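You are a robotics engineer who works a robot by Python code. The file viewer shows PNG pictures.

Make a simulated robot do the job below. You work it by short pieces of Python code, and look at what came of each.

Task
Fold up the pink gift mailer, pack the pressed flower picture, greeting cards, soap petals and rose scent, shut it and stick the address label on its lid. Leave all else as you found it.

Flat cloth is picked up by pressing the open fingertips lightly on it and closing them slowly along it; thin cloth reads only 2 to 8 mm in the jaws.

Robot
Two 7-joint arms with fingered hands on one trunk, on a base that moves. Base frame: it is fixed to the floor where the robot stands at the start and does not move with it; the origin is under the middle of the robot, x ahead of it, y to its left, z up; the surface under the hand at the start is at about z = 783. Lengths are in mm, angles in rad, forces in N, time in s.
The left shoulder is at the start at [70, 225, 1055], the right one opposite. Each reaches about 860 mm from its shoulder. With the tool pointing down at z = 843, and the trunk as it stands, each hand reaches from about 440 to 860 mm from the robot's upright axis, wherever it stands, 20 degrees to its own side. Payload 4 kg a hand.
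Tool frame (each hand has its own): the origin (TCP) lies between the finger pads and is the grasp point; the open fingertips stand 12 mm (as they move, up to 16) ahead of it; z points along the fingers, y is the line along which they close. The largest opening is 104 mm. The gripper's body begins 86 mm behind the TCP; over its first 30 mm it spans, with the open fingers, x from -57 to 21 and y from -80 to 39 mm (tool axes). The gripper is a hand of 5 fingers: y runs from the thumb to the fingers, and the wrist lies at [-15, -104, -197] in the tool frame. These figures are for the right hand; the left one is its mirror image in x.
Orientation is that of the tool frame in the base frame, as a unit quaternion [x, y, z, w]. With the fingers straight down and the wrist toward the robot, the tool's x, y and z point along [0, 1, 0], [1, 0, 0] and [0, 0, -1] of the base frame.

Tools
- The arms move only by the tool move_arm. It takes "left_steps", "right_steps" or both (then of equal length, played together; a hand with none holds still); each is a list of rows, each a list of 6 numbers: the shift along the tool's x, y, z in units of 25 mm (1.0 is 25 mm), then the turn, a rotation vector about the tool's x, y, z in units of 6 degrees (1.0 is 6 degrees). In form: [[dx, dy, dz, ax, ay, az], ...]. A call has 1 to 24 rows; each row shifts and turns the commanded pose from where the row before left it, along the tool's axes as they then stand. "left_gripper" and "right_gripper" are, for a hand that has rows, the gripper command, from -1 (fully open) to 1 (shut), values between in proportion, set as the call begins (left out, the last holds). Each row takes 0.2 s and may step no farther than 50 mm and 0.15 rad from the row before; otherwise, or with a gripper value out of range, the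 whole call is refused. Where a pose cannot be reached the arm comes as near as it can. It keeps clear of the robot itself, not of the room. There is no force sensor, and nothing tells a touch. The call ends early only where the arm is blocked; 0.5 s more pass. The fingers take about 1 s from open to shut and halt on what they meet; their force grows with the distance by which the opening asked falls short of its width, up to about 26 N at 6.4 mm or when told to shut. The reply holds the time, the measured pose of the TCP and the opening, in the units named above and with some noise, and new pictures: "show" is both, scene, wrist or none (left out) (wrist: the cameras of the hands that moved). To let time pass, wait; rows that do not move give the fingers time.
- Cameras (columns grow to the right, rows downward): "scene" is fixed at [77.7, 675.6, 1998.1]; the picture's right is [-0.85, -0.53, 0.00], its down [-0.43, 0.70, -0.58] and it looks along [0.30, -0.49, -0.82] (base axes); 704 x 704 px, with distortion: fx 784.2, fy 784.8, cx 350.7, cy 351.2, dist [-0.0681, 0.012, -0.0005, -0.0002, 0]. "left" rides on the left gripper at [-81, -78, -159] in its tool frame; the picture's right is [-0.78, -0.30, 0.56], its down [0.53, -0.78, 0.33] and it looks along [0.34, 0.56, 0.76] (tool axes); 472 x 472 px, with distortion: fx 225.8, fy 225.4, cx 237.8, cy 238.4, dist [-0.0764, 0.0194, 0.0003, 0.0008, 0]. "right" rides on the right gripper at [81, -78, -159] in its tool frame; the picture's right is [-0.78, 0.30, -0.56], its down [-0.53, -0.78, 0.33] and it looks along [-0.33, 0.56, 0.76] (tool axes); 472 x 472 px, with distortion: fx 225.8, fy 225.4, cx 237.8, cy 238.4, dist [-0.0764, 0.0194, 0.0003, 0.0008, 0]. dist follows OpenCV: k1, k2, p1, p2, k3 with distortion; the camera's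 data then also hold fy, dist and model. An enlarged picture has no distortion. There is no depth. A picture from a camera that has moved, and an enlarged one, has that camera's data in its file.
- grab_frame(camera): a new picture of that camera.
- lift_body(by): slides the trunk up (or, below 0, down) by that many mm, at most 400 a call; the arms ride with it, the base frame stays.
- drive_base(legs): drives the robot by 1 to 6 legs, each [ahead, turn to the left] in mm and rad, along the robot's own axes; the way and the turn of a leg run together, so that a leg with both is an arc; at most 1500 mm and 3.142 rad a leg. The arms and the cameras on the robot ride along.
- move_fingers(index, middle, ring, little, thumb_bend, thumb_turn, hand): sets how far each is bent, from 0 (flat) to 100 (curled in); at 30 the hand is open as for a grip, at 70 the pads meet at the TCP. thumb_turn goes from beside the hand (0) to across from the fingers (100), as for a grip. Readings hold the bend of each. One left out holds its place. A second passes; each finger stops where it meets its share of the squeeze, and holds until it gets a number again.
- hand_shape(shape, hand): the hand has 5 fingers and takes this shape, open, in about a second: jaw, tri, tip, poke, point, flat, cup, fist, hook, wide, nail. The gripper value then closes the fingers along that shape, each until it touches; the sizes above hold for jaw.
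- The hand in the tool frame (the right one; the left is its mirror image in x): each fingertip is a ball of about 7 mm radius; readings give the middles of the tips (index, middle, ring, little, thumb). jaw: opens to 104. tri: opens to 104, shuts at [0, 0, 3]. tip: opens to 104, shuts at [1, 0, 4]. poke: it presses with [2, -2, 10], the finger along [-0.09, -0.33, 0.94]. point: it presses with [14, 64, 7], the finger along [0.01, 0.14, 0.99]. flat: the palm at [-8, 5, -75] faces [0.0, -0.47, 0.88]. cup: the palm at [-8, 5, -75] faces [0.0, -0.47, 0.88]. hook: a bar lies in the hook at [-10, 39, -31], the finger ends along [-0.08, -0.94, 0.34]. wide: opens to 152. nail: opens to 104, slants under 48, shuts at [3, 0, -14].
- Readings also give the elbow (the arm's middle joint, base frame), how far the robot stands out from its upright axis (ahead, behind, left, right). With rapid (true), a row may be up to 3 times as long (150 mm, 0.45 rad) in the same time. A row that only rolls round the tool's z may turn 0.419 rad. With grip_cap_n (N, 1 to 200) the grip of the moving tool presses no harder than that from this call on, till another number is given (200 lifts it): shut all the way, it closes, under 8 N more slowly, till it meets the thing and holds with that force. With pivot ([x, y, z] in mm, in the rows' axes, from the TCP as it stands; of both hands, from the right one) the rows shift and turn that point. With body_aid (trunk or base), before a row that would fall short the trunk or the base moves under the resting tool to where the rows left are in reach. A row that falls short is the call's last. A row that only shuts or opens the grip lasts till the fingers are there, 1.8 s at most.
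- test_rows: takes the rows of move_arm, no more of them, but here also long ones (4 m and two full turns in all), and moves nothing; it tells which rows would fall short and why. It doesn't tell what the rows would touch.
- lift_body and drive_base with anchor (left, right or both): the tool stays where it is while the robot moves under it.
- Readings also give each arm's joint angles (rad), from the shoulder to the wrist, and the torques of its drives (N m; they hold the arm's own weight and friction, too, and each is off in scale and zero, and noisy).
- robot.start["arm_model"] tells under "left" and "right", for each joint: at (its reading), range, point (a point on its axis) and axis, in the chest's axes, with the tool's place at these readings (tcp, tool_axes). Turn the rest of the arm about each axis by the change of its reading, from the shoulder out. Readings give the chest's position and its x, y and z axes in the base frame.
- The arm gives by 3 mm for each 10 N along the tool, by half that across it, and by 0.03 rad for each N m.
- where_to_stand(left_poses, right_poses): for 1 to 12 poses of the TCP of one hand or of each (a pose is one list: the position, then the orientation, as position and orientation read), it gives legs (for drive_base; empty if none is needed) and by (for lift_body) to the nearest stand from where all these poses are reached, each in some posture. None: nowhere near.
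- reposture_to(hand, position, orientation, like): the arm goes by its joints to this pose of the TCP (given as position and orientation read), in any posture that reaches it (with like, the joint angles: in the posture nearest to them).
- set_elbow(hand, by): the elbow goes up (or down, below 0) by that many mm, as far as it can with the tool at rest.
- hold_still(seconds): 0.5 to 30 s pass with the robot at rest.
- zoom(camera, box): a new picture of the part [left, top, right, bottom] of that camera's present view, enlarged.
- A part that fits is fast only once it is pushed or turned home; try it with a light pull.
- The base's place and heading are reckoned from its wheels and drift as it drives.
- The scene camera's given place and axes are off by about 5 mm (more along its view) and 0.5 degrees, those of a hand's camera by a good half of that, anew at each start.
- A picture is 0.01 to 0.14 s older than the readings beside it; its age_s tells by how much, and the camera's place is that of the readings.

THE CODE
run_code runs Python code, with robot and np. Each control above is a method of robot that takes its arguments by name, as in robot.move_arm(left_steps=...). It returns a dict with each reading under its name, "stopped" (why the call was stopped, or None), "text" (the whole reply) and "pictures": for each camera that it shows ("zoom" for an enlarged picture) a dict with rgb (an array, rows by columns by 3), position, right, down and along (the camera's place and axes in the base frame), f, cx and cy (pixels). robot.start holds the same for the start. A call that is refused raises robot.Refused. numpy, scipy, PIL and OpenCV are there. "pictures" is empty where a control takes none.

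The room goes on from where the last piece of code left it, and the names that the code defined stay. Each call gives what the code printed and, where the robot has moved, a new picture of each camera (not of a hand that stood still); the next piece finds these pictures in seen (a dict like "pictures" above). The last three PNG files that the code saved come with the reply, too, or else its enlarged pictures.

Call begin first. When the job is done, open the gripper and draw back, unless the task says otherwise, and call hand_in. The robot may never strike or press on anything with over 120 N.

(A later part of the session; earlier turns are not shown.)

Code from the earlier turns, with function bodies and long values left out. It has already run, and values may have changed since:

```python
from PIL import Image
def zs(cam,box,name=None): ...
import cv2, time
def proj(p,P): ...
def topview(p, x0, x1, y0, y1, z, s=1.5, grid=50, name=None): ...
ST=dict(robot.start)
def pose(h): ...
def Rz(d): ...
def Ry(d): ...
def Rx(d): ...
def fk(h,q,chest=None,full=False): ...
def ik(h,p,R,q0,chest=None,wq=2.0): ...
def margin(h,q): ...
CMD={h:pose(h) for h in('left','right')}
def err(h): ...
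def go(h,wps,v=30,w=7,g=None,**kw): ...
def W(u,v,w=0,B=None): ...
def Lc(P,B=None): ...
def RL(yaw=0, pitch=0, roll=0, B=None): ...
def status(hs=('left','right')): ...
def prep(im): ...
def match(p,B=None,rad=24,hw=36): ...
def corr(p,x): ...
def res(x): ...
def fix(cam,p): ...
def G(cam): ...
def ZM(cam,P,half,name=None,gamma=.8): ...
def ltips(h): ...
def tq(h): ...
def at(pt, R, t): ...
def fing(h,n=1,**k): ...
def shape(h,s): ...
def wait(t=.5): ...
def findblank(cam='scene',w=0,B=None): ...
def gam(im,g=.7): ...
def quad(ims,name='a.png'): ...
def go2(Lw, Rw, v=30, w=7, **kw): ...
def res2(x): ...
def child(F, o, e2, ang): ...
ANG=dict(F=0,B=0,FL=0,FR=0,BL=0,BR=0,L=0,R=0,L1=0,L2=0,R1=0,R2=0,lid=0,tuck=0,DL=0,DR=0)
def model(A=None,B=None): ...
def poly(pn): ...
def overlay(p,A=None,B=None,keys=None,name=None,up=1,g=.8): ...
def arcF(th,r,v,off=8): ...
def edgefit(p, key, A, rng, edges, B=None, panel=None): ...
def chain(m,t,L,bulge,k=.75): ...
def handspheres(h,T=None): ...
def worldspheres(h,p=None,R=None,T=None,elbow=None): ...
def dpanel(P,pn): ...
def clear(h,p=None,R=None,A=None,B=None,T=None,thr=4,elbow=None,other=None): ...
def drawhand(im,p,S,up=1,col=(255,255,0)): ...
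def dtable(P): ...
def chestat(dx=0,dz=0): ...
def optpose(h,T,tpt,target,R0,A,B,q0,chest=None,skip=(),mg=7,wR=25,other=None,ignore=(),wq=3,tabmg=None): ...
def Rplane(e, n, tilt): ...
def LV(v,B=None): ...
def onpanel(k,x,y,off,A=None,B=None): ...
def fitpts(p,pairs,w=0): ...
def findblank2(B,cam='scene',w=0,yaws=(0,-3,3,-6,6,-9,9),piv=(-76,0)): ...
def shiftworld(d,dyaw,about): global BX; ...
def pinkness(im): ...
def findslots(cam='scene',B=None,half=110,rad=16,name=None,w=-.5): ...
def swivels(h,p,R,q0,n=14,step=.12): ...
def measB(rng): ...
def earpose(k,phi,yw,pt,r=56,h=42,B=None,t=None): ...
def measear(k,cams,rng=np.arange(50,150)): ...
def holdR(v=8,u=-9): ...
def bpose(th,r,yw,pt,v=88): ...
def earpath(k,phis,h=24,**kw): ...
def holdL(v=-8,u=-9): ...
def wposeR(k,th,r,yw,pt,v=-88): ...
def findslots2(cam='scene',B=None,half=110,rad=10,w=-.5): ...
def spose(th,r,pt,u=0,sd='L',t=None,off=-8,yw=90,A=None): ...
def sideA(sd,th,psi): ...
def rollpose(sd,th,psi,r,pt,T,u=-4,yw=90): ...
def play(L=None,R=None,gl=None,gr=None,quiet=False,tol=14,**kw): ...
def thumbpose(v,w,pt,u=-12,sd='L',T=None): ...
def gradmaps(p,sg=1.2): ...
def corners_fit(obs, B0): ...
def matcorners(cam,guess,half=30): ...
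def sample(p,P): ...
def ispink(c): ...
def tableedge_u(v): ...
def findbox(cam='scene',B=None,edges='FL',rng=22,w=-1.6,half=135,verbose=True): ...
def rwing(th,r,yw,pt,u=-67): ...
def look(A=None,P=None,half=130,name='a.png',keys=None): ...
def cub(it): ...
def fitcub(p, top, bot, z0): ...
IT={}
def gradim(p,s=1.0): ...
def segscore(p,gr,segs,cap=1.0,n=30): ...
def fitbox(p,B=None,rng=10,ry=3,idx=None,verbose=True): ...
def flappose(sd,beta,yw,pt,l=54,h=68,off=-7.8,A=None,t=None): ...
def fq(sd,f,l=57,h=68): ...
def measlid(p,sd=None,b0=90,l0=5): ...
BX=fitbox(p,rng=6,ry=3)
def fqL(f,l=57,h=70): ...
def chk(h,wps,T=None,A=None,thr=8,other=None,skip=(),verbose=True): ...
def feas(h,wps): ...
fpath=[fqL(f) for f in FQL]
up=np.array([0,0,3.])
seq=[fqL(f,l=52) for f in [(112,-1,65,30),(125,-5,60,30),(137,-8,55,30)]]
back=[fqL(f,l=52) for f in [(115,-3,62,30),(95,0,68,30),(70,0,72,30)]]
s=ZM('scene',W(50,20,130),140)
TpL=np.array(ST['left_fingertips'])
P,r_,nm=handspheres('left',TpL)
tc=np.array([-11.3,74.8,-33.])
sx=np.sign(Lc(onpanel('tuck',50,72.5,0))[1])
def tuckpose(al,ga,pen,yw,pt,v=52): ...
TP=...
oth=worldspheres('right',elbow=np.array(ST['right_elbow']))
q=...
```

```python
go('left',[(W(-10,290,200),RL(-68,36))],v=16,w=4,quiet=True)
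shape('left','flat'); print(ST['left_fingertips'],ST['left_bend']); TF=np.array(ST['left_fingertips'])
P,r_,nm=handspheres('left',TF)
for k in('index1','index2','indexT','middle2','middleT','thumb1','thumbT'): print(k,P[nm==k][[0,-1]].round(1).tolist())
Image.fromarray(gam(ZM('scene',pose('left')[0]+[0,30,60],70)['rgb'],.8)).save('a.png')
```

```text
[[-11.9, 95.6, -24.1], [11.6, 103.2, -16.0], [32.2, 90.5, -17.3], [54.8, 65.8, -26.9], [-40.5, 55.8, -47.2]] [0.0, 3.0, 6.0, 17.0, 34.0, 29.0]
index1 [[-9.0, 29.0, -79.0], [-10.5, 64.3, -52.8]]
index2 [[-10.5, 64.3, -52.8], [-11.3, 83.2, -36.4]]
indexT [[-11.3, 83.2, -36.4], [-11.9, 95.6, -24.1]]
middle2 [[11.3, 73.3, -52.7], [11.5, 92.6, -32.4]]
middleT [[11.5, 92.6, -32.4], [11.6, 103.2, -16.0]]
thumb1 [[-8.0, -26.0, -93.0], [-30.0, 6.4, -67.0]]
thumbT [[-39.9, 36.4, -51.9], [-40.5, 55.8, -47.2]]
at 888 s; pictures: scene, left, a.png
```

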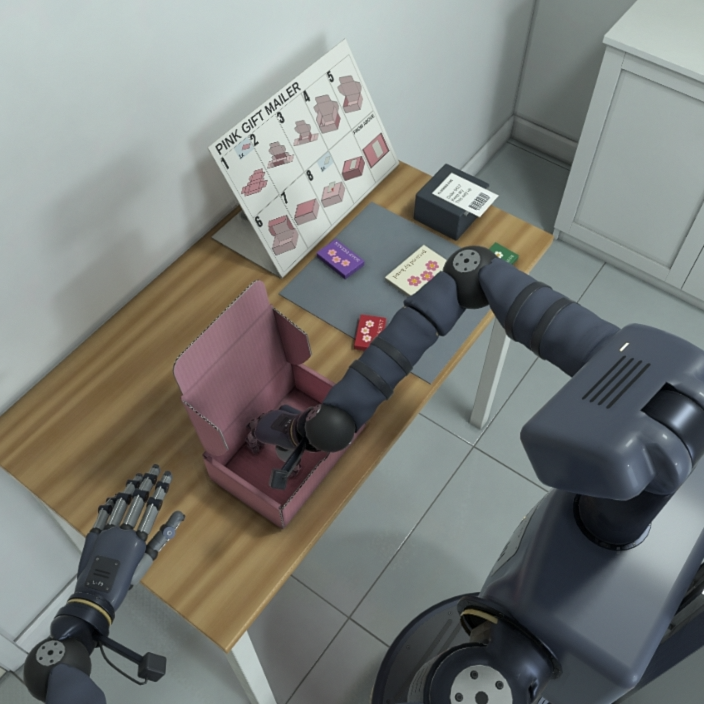

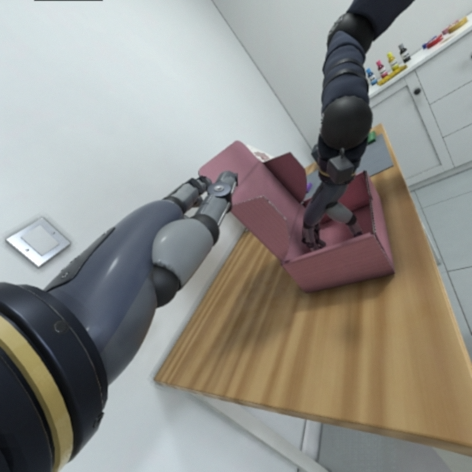

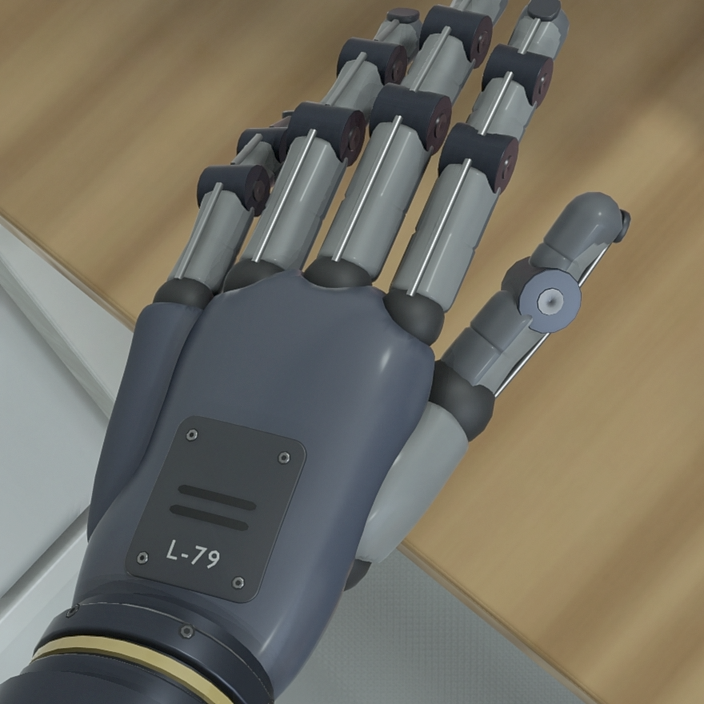

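```python
TP=[(-6,0,-15,52,39),(-6,0,3,52,39),(8,5,4,52,39),(18,11,5,52,39),(19,24,7,54,40),(14,42,8,56,41),(7,60,8,58,42),(-1,78,7,60,43),(-6,90,6,60,44)]
q=np.array(ST['left_joint angles'])
for f in TP:
    p,R=tuckpose(*f,v=45); q,e=ik('left',p,R,q); A={'lid':f[0],'tuck':f[1]}
    J=fk('left',q,None,True)[2]
    print(f[:2],Lc(p+R@tc).round(0),q.round(2),round(e,1),margin('left',q).min().round(2),clear('left',p,R,A,T=TF,other=oth,thr=12,elbow=J[3]))
p,R=tuckpose(*TP[0],v=45)
wp=[(W(-10,230,250),RL(-60,39)),(p+[0,0,8],R)]
chk('left',wp,thr=20,other=oth); print(feas('left',wp+[tuckpose(*f,v=45) for f in TP]))
```

```text
(-6, 0) [109.  45. 313.] [ 1.74  0.82 -1.93  1.74 -0.01 -0.01  1.66] 0.0 0.64 {}
(-6, 0) [107.  45. 295.] [ 1.67  0.83 -1.88  1.74 -0.04 -0.02  1.64] 0.0 0.68 {'index2-tuck': -3.5, 'indexT-tuck': -2.9, 'middle1-tuck': 0.7, 'index1-tuck': 4.4, 'ring1-tuck': 5.0, 'middle2-tuck': 5.8}
(8, 5) [ 48.  45. 293.] [ 1.69  0.93 -1.91  1.98 -0.04 -0.16  1.62] 0.0 0.53 {'index2-tuck': -4.6, 'indexT-tuck': -3.2, 'middle1-tuck': -0.4, 'index1-tuck': 3.2, 'ring1-tuck': 4.2, 'middle2-tuck': 5.7}
(18, 11) [  4.  45. 281.] [ 1.64  1.   -1.9   2.14 -0.09 -0.26  1.61] 0.0 0.38 {'index2-tuck': -5.3, 'indexT-tuck': -2.9, 'middle1-tuck': -1.3, 'index1-tuck': 1.8, 'ring1-tuck': 3.2, 'middle2-tuck': 6.0}
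(19, 24) [-11.  45. 268.] [ 1.53  1.03 -1.83  2.15 -0.18 -0.23  1.62] 0.0 0.36 {'index2-tuck': -6.4, 'indexT-tuck': -3.1, 'middle1-tuck': -3.1, 'index1-tuck': -0.5, 'ring1-tuck': 1.4, 'middle2-tuck': 6.2, 'ring2-tuck': 11.5, 'little1-tuck': 11.8}
(14, 42) [ -9.  45. 259.] [ 1.42  1.03 -1.74  2.1  -0.24 -0.15  1.63] 0.0 0.41 {'index2-tuck': -7.6, 'middle1-tuck': -5.1, 'indexT-tuck': -4.3, 'index1-tuck': -1.7, 'ring1-tuck': -1.3, 'middle2-tuck': 5.0, 'little1-tuck': 7.1, 'little2-tuck': 7.5, 'ring2-tuck': 7.9, 'littleT-tuck': 10.1}
(7, 60) [  2.  45. 249.] [ 1.31  1.01 -1.64  2.02 -0.28 -0.06  1.62] 0.0 0.49 {'index2-tuck': -7.7, 'middle1-tuck': -6.2, 'indexT-tuck': -5.3, 'ring1-tuck': -3.4, 'index1-tuck': -2.1, 'littleT-tuck': -0.0, 'little2-tuck': 0.8, 'little1-tuck': 1.5, 'middle2-tuck': 3.2, 'ring2-tuck': 3.7, 'ringT-tuck': 6.0, 'littleT-lid': 6.8, 'middleT-tuck': 7.8}
(-1, 78) [ 17.  45. 239.] [ 1.21  0.97 -1.53  1.92 -0.3   0.05  1.58] 0.0 0.6 {'littleT-tuck': -7.9, 'index2-tuck': -7.1, 'little2-tuck': -6.5, 'middle1-tuck': -6.3, 'ring1-tuck': -5.8, 'indexT-tuck': -5.6, 'little1-tuck': -3.6, 'ringT-tuck': -2.1, 'index1-tuck': -1.9, 'ring2-tuck': -0.3, 'middle2-tuck': 1.5, 'middleT-tuck': 2.2, 'littleT-lid': 3.9}
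(-6, 90) [ 28.  45. 230.] [ 1.13  0.94 -1.46  1.86 -0.31  0.09  1.54] 0.0 0.66 {'ring1-tuck': -7.8, 'ringT-tuck': -7.2, 'little2-tuck': -7.2, 'middle1-tuck': -6.5, 'index2-tuck': -6.5, 'indexT-tuck': -5.3, 'littleT-tuck': -5.0, 'little1-tuck': -4.9, 'ring2-tuck': -4.2, 'index1-tuck': -1.2, 'middleT-tuck': -1.1, 'middle2-tuck': 0.4, 'littleT-lid': 5.0, 'little2-DL': 8.2, 'little1-DL': 8.7, 'littleT-DL': 11.5}
left n 23 margin 0.57 ikerr 0.0 q_end [ 1.78  0.82 -1.95  1.74 -0.14 -0.01  1.82] {}
(True, 'every row is in reach')
at 888 s; pictures: scene
```

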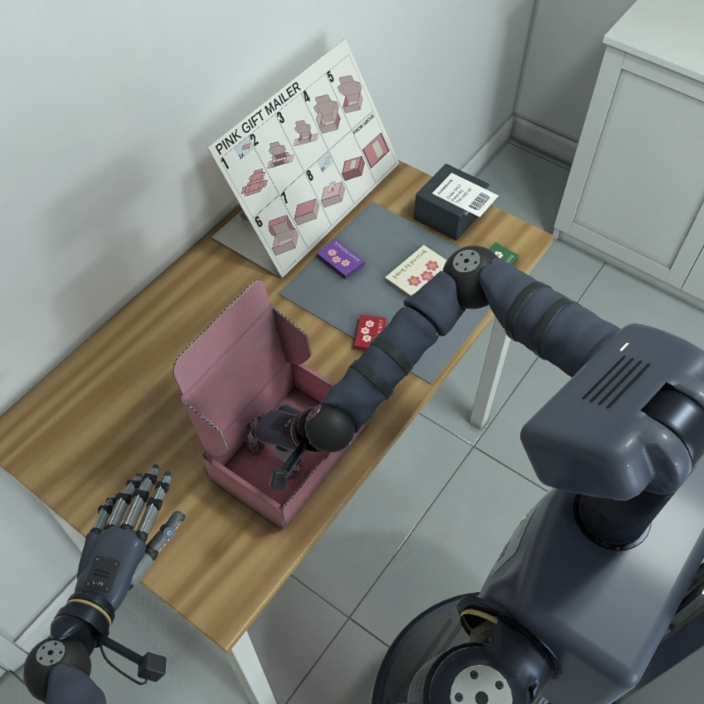

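```python
fing('left',middle=0,ring=0,little=0); TF=np.array(ST['left_fingertips'])
def Rv(d): return Rz(BX['yaw'])@Ry(-d)@Rz(-BX['yaw'])
def tuckpose(al,ga,pen,yw,pt,dl=0,v=45):
    E=onpanel('tuck',sx*v,72.5,0,{'lid':al,'tuck':ga}); H=W(78.5,v,78); d=(H-E)/np.linalg.norm(H-E)
    R=Rv(dl)@RL(-yw,pt); return at(E+d*pen,R,tc),R
TP=[(-6,0,-15,52,39),(-6,0,4,52,39),(8,5,5,52,39),(18,11,6,52,39),(19,24,8,54,40),(14,42,9,56,41,2),(7,60,9,58,41,7),(-1,78,8,60,41,14),(-6,90,7,60,41,20)]
tpth=[tuckpose(*f) for f in TP]
go('left',wp,v=18,w=4,quiet=True); go('left',tpth[:1],v=8)
print(Lc(pose('left')[0]+pose('left')[1]@tc).round(1))
go('left',tpth[1:2],v=3); print(ST['left_fingertips'][:2],TF[:2].tolist())
s,l,r=look(ANG,P=W(70,30,240),half=110,keys=['lid','DL','tuck'])
```

```text
left loc [ 97.3  81.7 239.7] err [ 1.9  0.2 -0.2] [-0.1 -0.2 -0. ] open 39.3 q [ 1.74  0.82 -1.92  1.74 -0.07 -0.01  1.72] marg 0.64 elb [ 324.  677. 1180.]
[111.1  45.4 312.5]
left loc [ 93.8  81.  221.8] err [ 0.9 -0.5  0.7] [-0.1 -0.2 -0.2] open 39.4 q [ 1.66  0.83 -1.88  1.74 -0.09 -0.02  1.69] marg 0.69 elb [ 322.  677. 1164.]
[[-12.0, 97.1, -25.2], [11.1, 106.2, -18.8]] [[-11.9, 95.6, -24.1], [11.1, 106.2, -18.8]]
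at 896 s; pictures: scene, left, a.png
```

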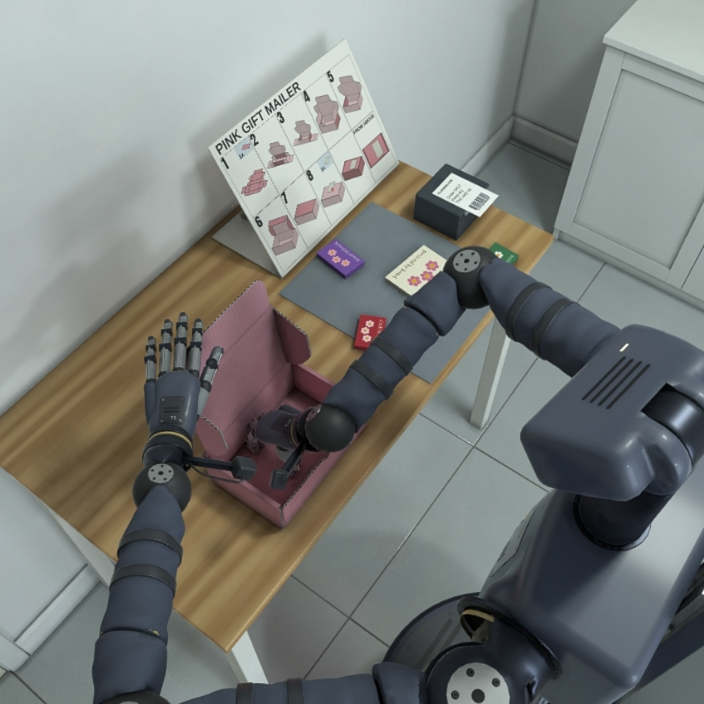

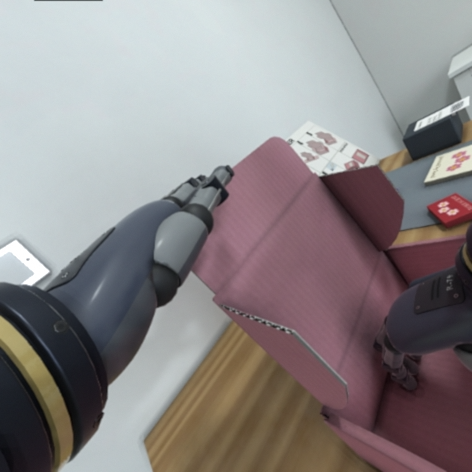

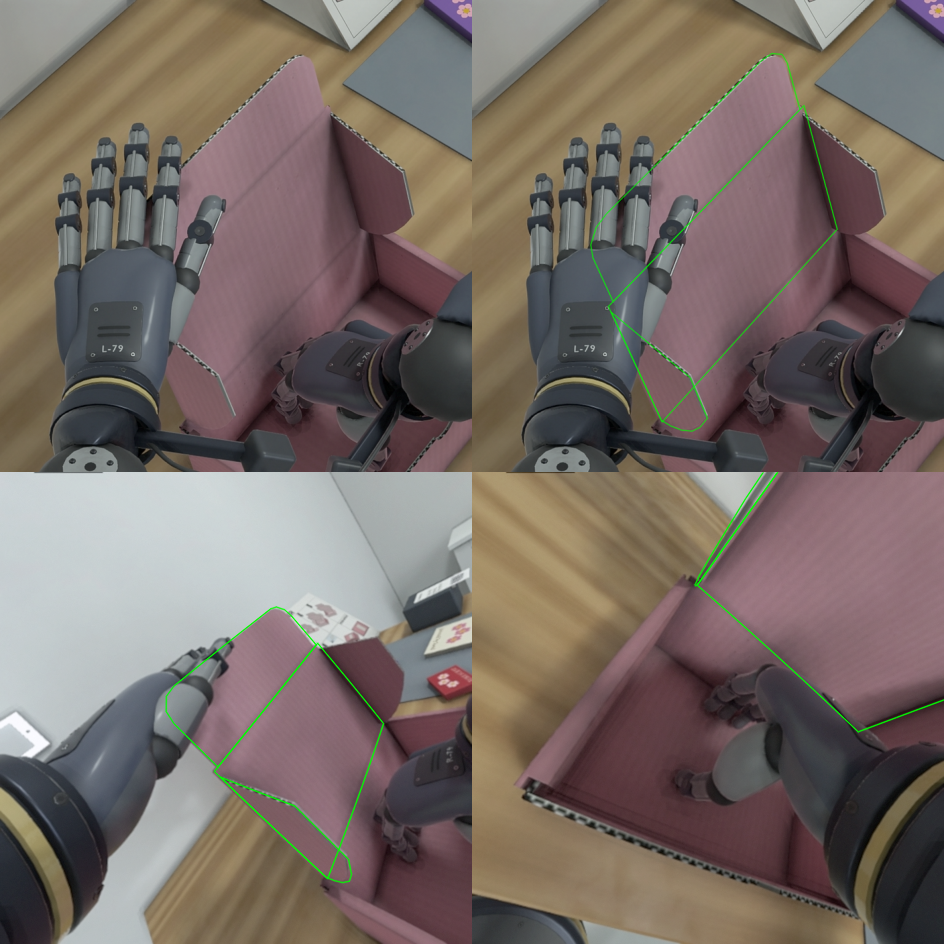

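```python
TP=[(-6,0,6,52,39),(1,2.5,7,52,39),(8,5,7,52,39),(18,11,8,52,39),(19,24,9,54,40),(14,42,9,56,41,2),(7,60,9,58,41,7),(-1,78,8,60,41,14),(-6,90,7,60,41,20)]
tpth=[tuckpose(*f) for f in TP]
go('left',tpth[:5],v=7,w=3); print(ST['left_fingertips'][:2])
s,l,r=look({**ANG,'lid':19,'tuck':22},P=W(30,30,220),half=110,keys=['lid','DL','tuck'])
```

```text
left loc [-24.   82.8 197.4] err [-1.2  2.   4.3] [-0.4 -1.2 -0.2] open 39.2 q [ 1.51  1.04 -1.8   2.15 -0.2  -0.22  1.62] marg 0.36 elb [ 269.  726. 1132.]
[[-11.0, 99.2, -28.1], [7.0, 106.0, -20.9]]
at 900 s; pictures: scene, left, a.png
```

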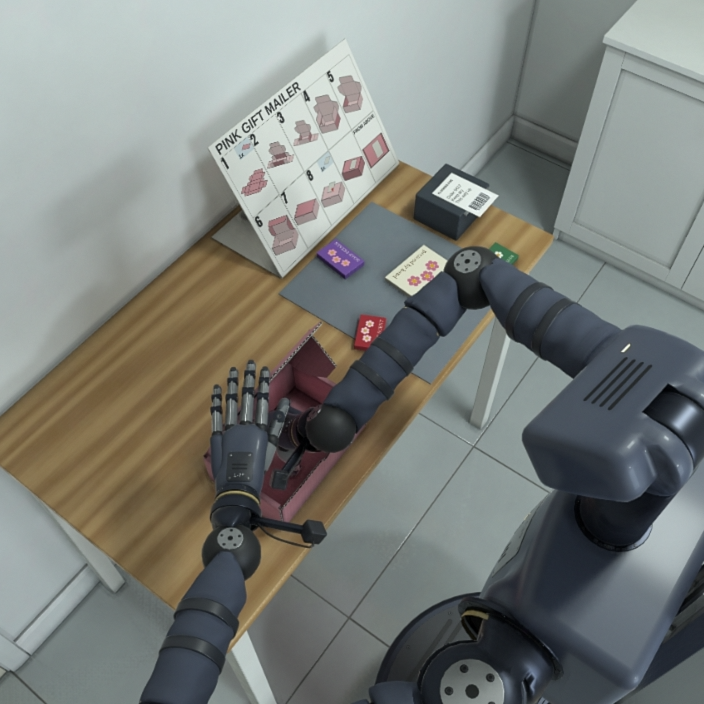

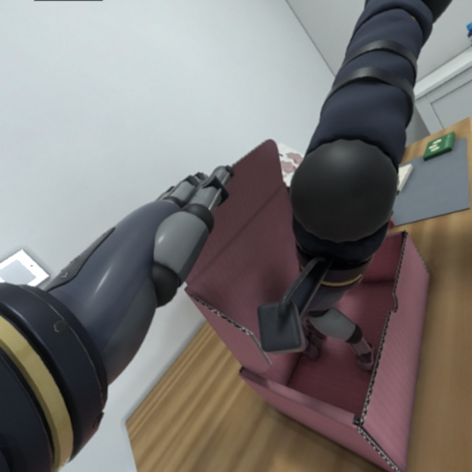

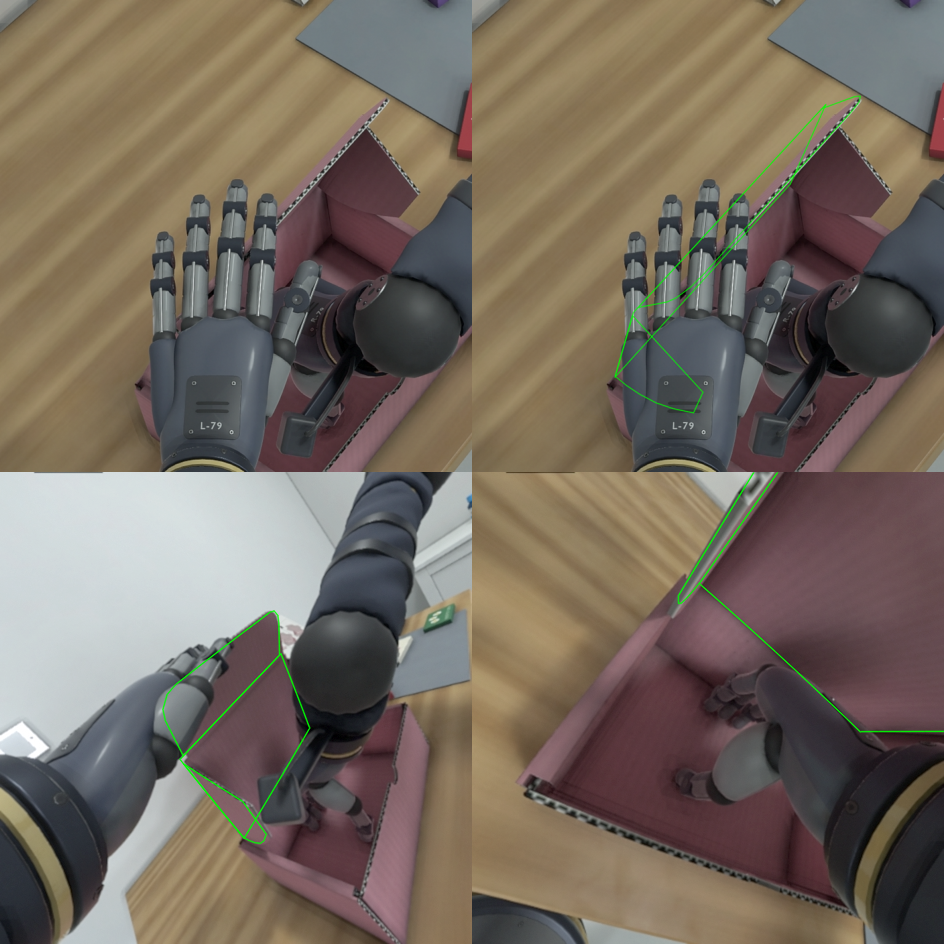

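```python
go('left',tpth[5:8],v=5,w=3); print(ST['left_fingertips'][:4])
s,l,r=look({**ANG,'lid':-1,'tuck':78},P=W(30,0,220),half=110,keys=['lid','DL','tuck'])
def meastuck(p,a0,g0,ra=12,rg=20,edges=(5,6,7,8,9),ledges=(3,),B=None):
    gr=gradim(p,1.2); out=[]
    for a in np.arange(a0-ra,a0+ra+1,1.):
        for g in np.arange(g0-rg,g0+rg+1,1.5):
            M=model({'lid':a,'tuck':g},B); P=poly(M['tuck']); Q=poly(M['DR'])
            segs=[(P[i],P[(i+1)%len(P)]) for i in (1,2,4,5,9)]+[(Q[i],Q[i+1]) for i in (5,6)]
            out.append((round(float(segscore(p,gr,segs,n=14).sum()),2),a,g))
    return sorted(out)[::-1][:3]
print(meastuck(s,-1,78))
```

```text
left loc [ 27.3  81.4 164.6] err [-0.9  0.7  0.5] [ 0.1 -0.4 -0.2] open 39.0 q [ 0.96  0.94 -1.26  1.89 -0.52  0.08  1.48] marg 0.63 elb [ 264.  706. 1032.]
[[-11.2, 97.3, -25.4], [12.5, 111.9, -26.3], [32.6, 97.3, -24.0], [55.0, 75.6, -35.4]]
[(4.2, np.float64(0.0), np.float64(85.0)), (4.19, np.float64(-1.0), np.float64(88.0)), (4.17, np.float64(-1.0), np.float64(86.5))]
at 904 s; pictures: scene, left, a.png
```

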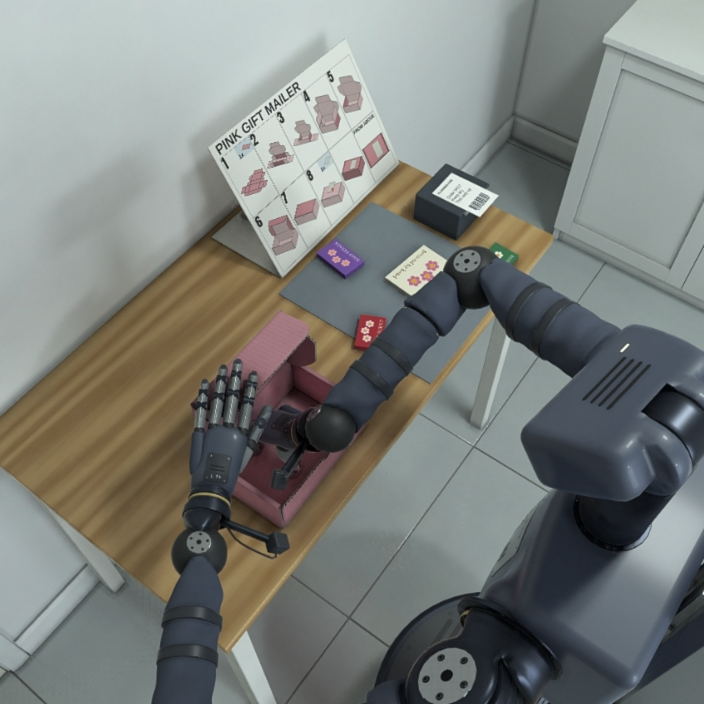

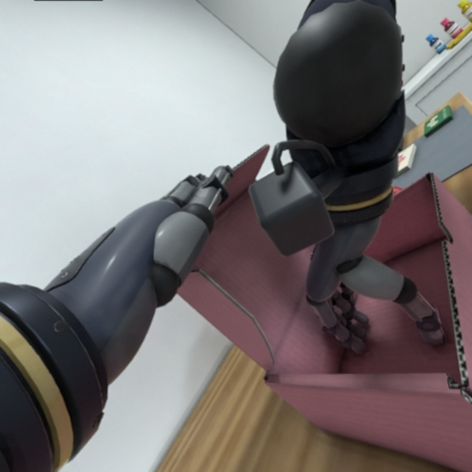

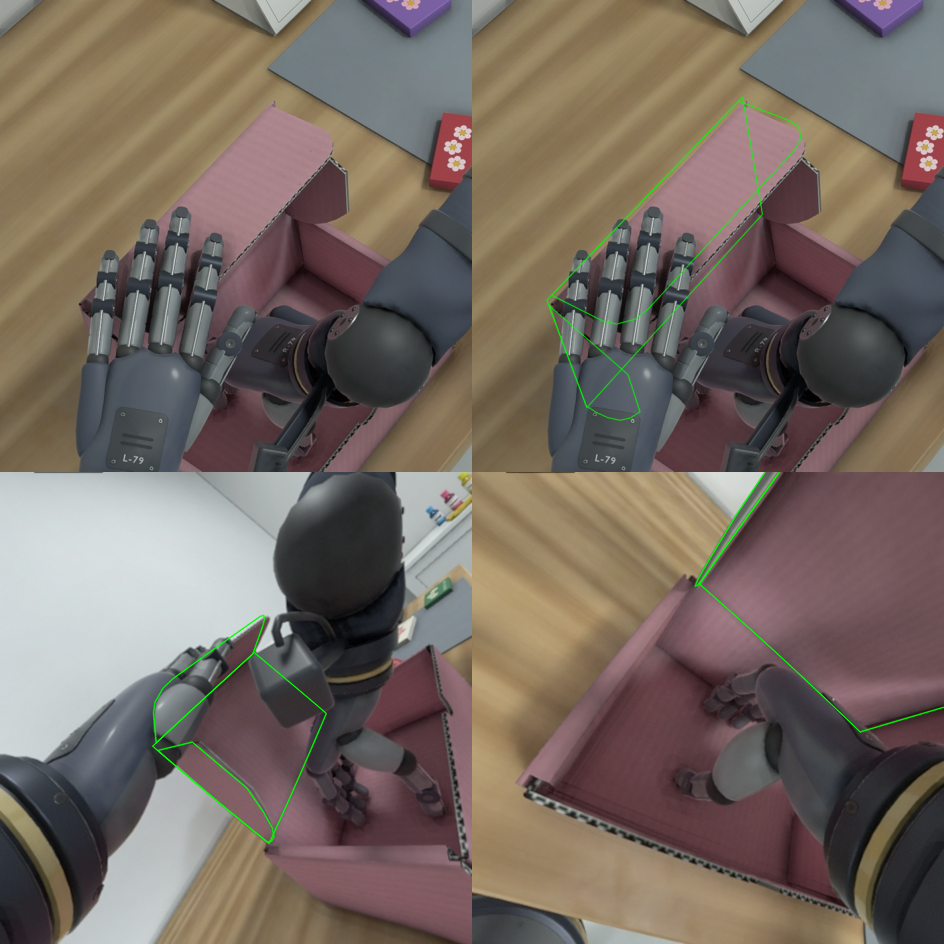

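```python
go('left',[tuckpose(-8,87,7,60,41,17)],v=4,w=2)
s=ZM('scene',W(30,0,220),110); print(meastuck(s,-8,92,8,12))
p0,R0=CMD['left']
go('left',[(p0+Rz(BX['yaw'])@np.array([10,0,30]),R0),(p0+Rz(BX['yaw'])@np.array([25,0,75]),R0)],v=8,quiet=True)
go('left',[(W(-10,240,230),RL(-58,39)),(W(-40,290,160),RL(-58,36))],v=18,w=4)
s=ZM('scene',W(30,0,180),130); m=meastuck(s,-6,58,8,16); print(m)
ANG.update(lid=m[0][1],tuck=m[0][2]); overlay(s,name='a.png',up=1.3)
```

```text
left loc [ 49.2  81.1 161.7] err [0.5 0.3 0.6] [-0.  -0.3  0.1] open 39.0 q [ 0.89  0.88 -1.17  1.81 -0.54  0.13  1.41] marg 0.71 elb [ 266.  696. 1013.]
[(4.86, np.float64(-7.0), np.float64(95.0)), (4.52, np.float64(-7.0), np.float64(93.5)), (4.29, np.float64(-6.0), np.float64(93.5))]
left loc [-39.7 291.8 159.5] err [ 0.4  1.8 -0.5] [ 0.1 -0.1 -0.1] open 39.0 q [ 1.11  1.49 -1.42  1.91 -0.26  0.52  1.52] marg 0.6 elb [ 137.  793. 1128.]
[(5.1, np.float64(-2.0), np.float64(61.5)), (4.96, np.float64(-2.0), np.float64(60.0)), (4.87, np.float64(-2.0), np.float64(63.0))]
at 912 s; pictures: scene, left, a.png
```

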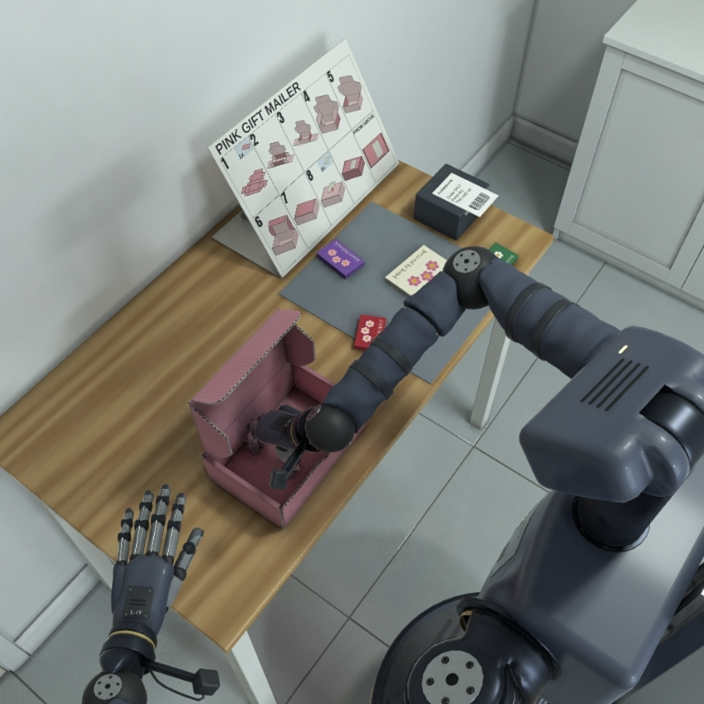

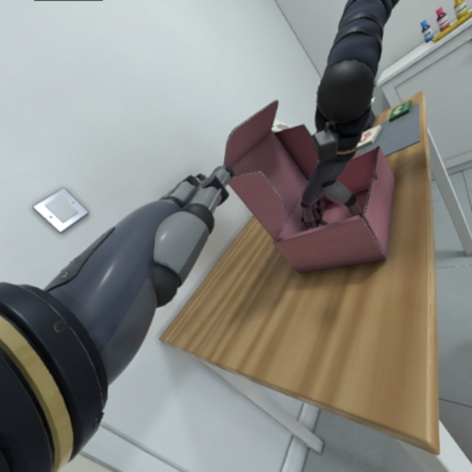

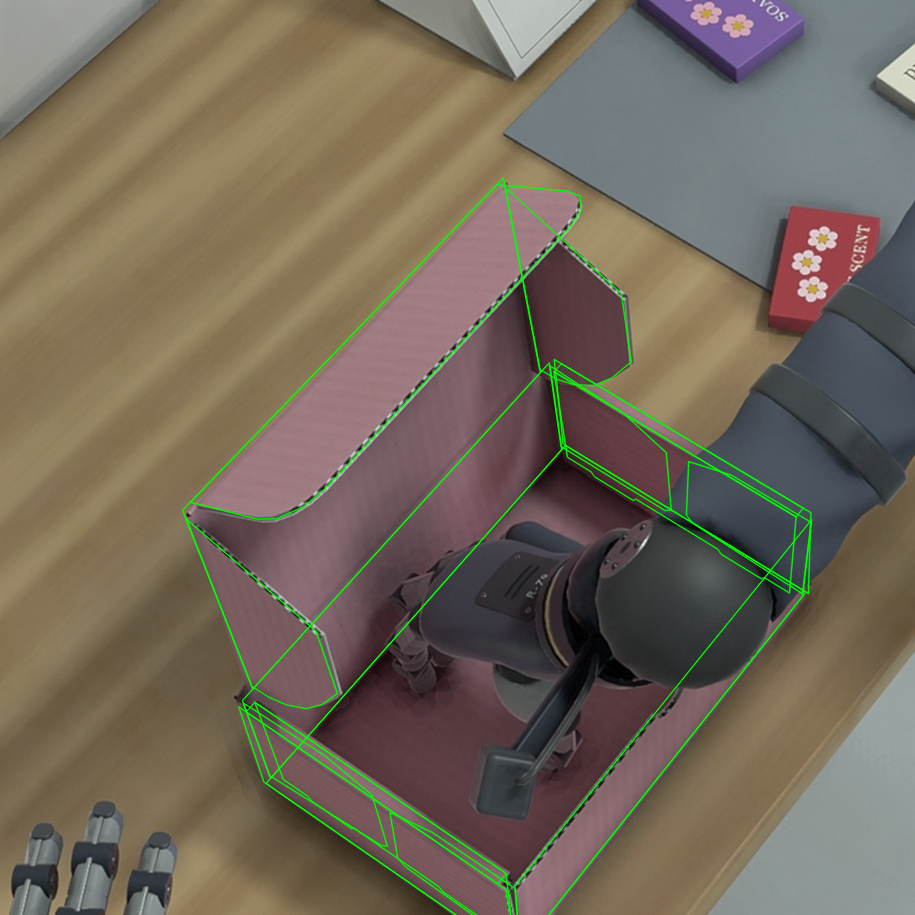

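```python
p0,R0=CMD['right']
go('right',[(p0+[0,0,22],R0)],v=5,quiet=True,tol=22)
wp=[(W(-8,20,60),RL(0,0)),(W(-25,10,105),RL(0,0)),(W(-70,0,125),RL(0,0))]
chk('right',wp,thr=15); go('right',wp,v=14)
p=ZM('scene',W(0,0,60),150); BX=fitbox(p,rng=6,ry=3)
# card's foot
z=fix('scene',zs('scene',[265,150,415,300])); tv=topview(z,600,820,-380,-100,782,s=3,grid=20,name='a.png')
def RB(yaw,pitch=0): return RL(yaw-BX['yaw'],pitch)
q0=np.array(ST['right_joint angles'])
for k,yw in [('pic',-11.3),('cards',-7.5),('soap',-14),('soap',76),('scent',22),('scent',-68)]:
    for dz in (13,120):
        q,e=ik('right',IT[k]['c']+[0,0,dz],RB(yw),q0); print(k,yw,dz,q.round(2),round(e,1),margin('right',q).min().round(2))
```

```text
right n 14 margin 0.39 ikerr 0.0 q_end [ 1.62  0.44 -1.76  2.12  0.87 -1.49  1.74] {'middle1-B': (10.2, 0), 'middle2-B': (10.7, 0), 'middle1-lid': (12.2, 0), 'middle2-lid': (12.7, 0), 'middleT-B': (14.2, 0)}
right loc [-70.8  -0.8 124.7] err [-0.9 -0.7 -0.3] [-0.1 -0.1 -0.1] open 54.6 q [ 1.59  0.44 -1.76  2.12  0.85 -1.5   1.74] marg 0.39 elb [ 318. -128. 1153.]
fit [ 0.9 -0.2  0.2] [507.6 184.7 782. ] -3.15 [0.3 0.5 0.4 0.5 0.7 0.7 0.5 0.6 0.5 0.5 0.2 0.6 0.5 0.4]
pic -11.3 13 [ 1.42  1.23 -1.87  1.44  1.2  -0.54  0.59] 0.1 0.69
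pic -11.3 120 [ 1.55  1.32 -1.71  1.55  1.3  -0.82  0.46] 0.1 0.86
cards -7.5 13 [ 1.36  1.53 -1.86  1.42  1.76 -0.43 -0.17] 0.3 0.71
cards -7.5 120 [ 1.66  1.64 -1.81  1.54  1.63 -0.78 -0.09] 0.1 0.76
soap -14 13 [ 1.27  0.69 -1.52  0.76  1.3  -0.69  0.35] 0.2 0.73
soap -14 120 [ 1.45  0.78 -1.52  0.93  1.29 -0.89  0.39] 0.1 0.89
soap 76 13 [ 1.3   0.47 -1.19  0.13  1.9  -1.28 -1.9 ] 67.5 0.09
soap 76 120 [ 1.47  0.49 -1.25  0.13  1.9  -1.45 -1.81] 56.9 0.09
scent 22 13 [ 1.39  1.09 -1.82  1.64  1.31 -0.53  0.21] 0.1 0.74
scent 22 120 [ 1.48  1.16 -1.62  1.75  1.42 -0.81  0.16] 0.1 0.76
scent -68 13 [ 1.39  0.76 -1.81  1.63  0.84 -1.54  2.13] 0.0 0.47
scent -68 120 [ 1.58  0.82 -1.74  1.74  0.97 -1.7   2.03] 0.0 0.31
at 916 s; pictures: scene, right, left, a.png
```

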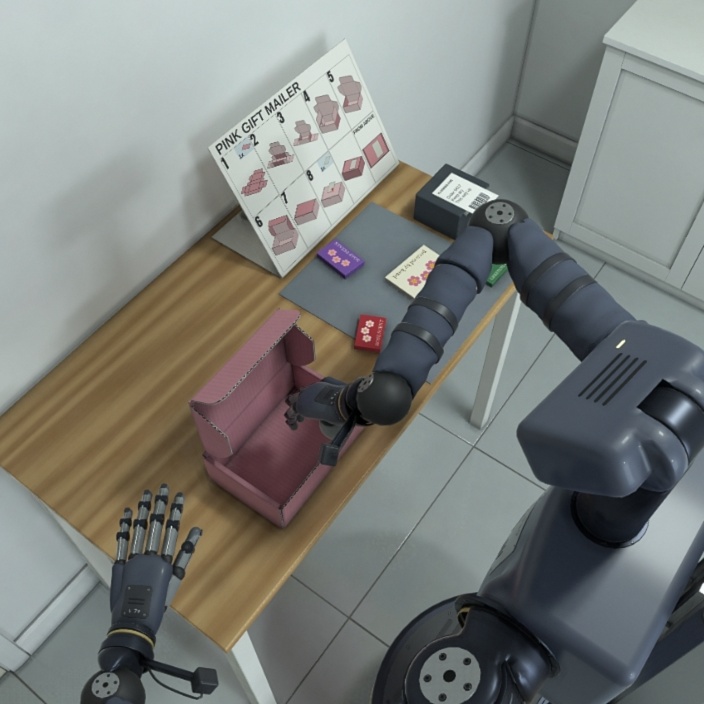

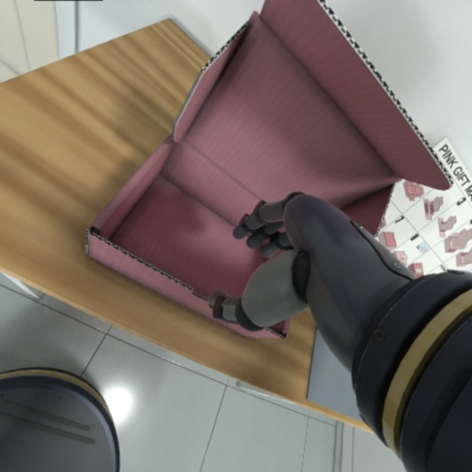

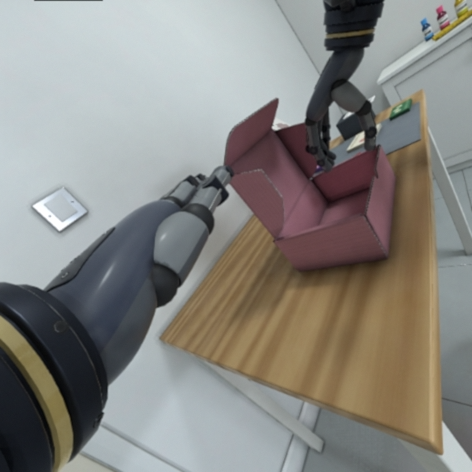

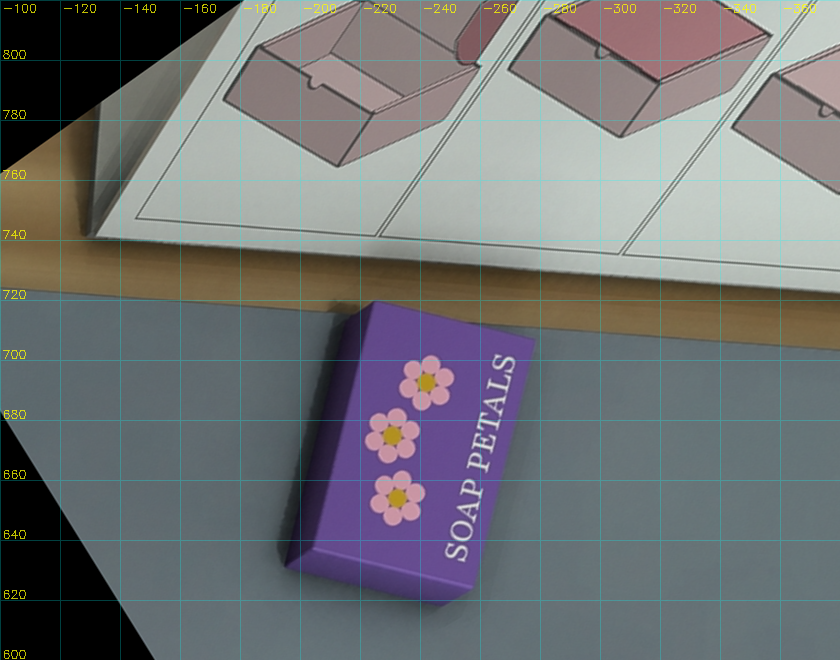

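```python
it=IT['pic']; Rg=RB(it['yaw']-90)
wp=[(W(-85,-60,135),RL(0,0)),(W(-85,-220,135),RL(-4,0)),(it['c']+[-15,0,110],Rg)]
chk('right',wp,thr=15); go('right',wp,v=24)
shape('right','jaw'); play(R=[CMD['right']]*3,gr=-1,quiet=True); print(ST['right_fingertips'],ST['right_opening'])
def ovit(p,keys=None,up=2,name=None,im=None):
    im=cv2.resize(np.ascontiguousarray(gam(p['rgb'],.8)),None,fx=up,fy=up,interpolation=cv2.INTER_CUBIC) if im is None else im
    for k in keys or IT:
        C=cub(IT[k])
        for a,b in [(0,1),(1,2),(2,3),(3,0),(0,4),(1,5),(2,6),(3,7)]:
            uv=(proj(p,np.linspace(C[a],C[b],7))+.5)*up-.5
            if np.abs(uv).max()<5000: cv2.polylines(im,[np.round(uv*16).astype(np.int32)],False,(0,255,255),1,cv2.LINE_AA,4)
    if name: Image.fromarray(im).save(name)
    return im
pr=G('right'); _=ovit(pr,name='a.png')
```

```text
right n 43 margin 0.17 ikerr 0.0 q_end [ 1.65  1.36 -1.85  1.6   1.29 -0.77  0.49] {}
right loc [  10.1 -468.5  109.2] err [-0.5  0.3 -0.8] [0.  0.2 0. ] open 54.6 q [ 1.57  1.36 -1.77  1.59  1.27 -0.78  0.49] marg 0.79 elb [  87. -304. 1149.]
[[5.9, 59.1, 2.0], [-11.3, 58.8, 4.7], [-28.0, 60.7, 0.3], [-42.6, 54.3, -17.4], [-0.3, -59.5, 2.0]] 98.8
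at 922 s; pictures: scene, right, a.png
```

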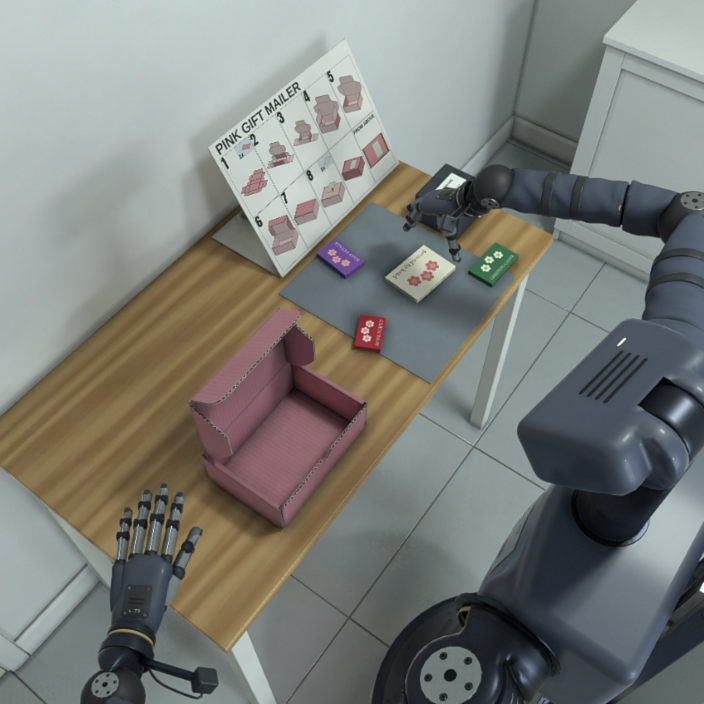

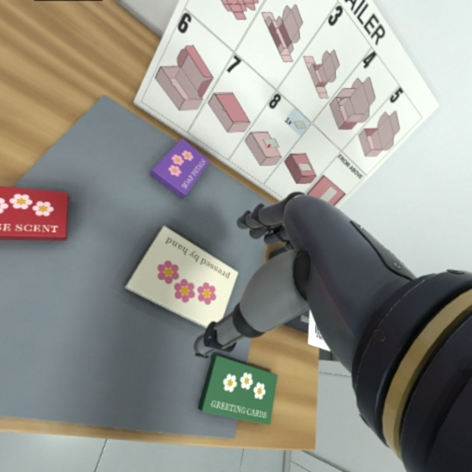

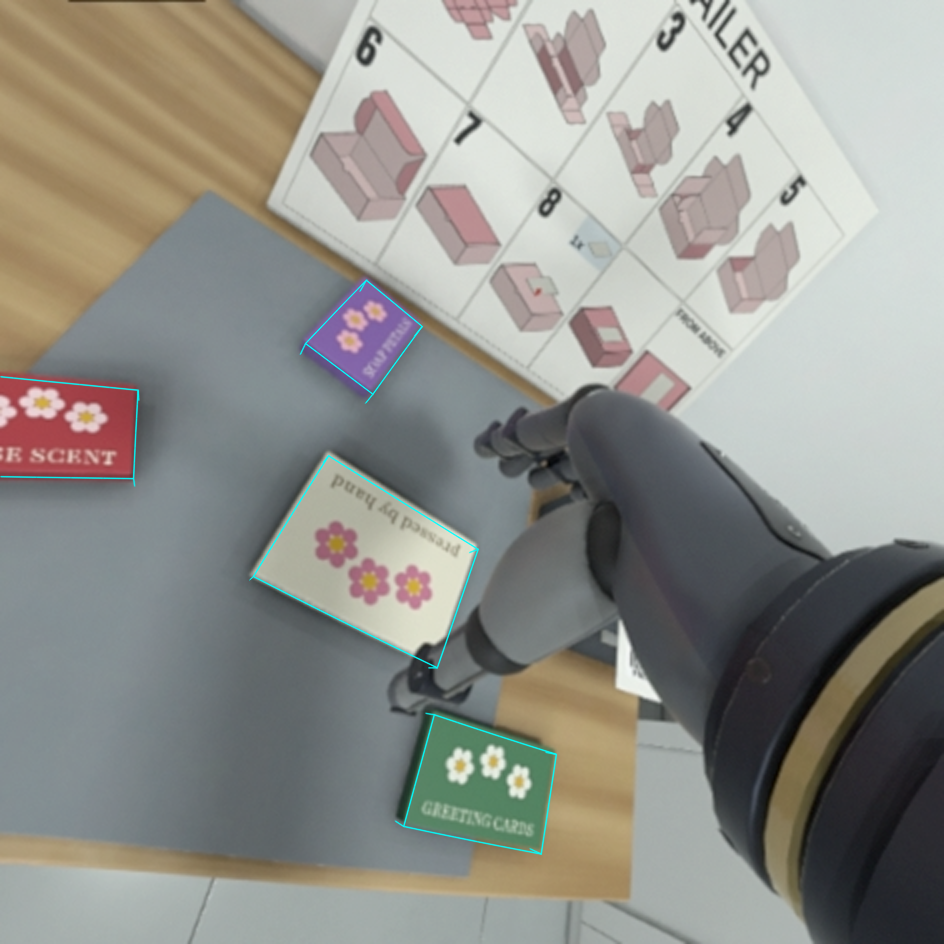

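```python
def settle(h,target,n=2,axes=(1,1,0)):
    # cancel the steady tracking error sideways
    for i in range(n):
        e=(np.array(target)-pose(h)[0])*axes
        if np.linalg.norm(e)<.9: break
        go(h,[(CMD[h][0]+e,None)],quiet=True)
    return (pose(h)[0]-target).round(1)
def touchdown(h,zmin,step=1.5,thr=1.0):
    e0=err(h)[0][2]; log=[]
    while CMD[h][0][2]>zmin:
        go(h,[(CMD[h][0]-[0,0,step],None)],quiet=True); log.append((round(CMD[h][0][2],1),round(pose(h)[0][2],1)))
        if err(h)[0][2]-e0>thr+step: break
    print(log); return pose(h)[0][2]
g=it['c']+Rg@np.array([2,0,0])+[1.0,0,0]
go('right',[(g+[0,0,60],Rg),(g+[0,0,28],Rg)],v=12); print(settle('right',g+[0,0,28]))
pr=G('right'); _=ovit(pr,['pic'],name='a.png')
Image.fromarray(gam(ZM('scene',g+[0,0,20],50)['rgb'],.8)).save('b.png')
```

```text
right loc [  27.  -466.9   27.1] err [ 0.1 -1.  -0.9] [-0.2  0.1 -0.1] open 98.8 q [ 1.41  1.25 -1.8   1.47  1.2  -0.61  0.56] marg 0.77 elb [ 116. -296. 1120.]
[ 0.1 -1.   0.1]
at 925 s; pictures: scene, right, a.png, b.png
```

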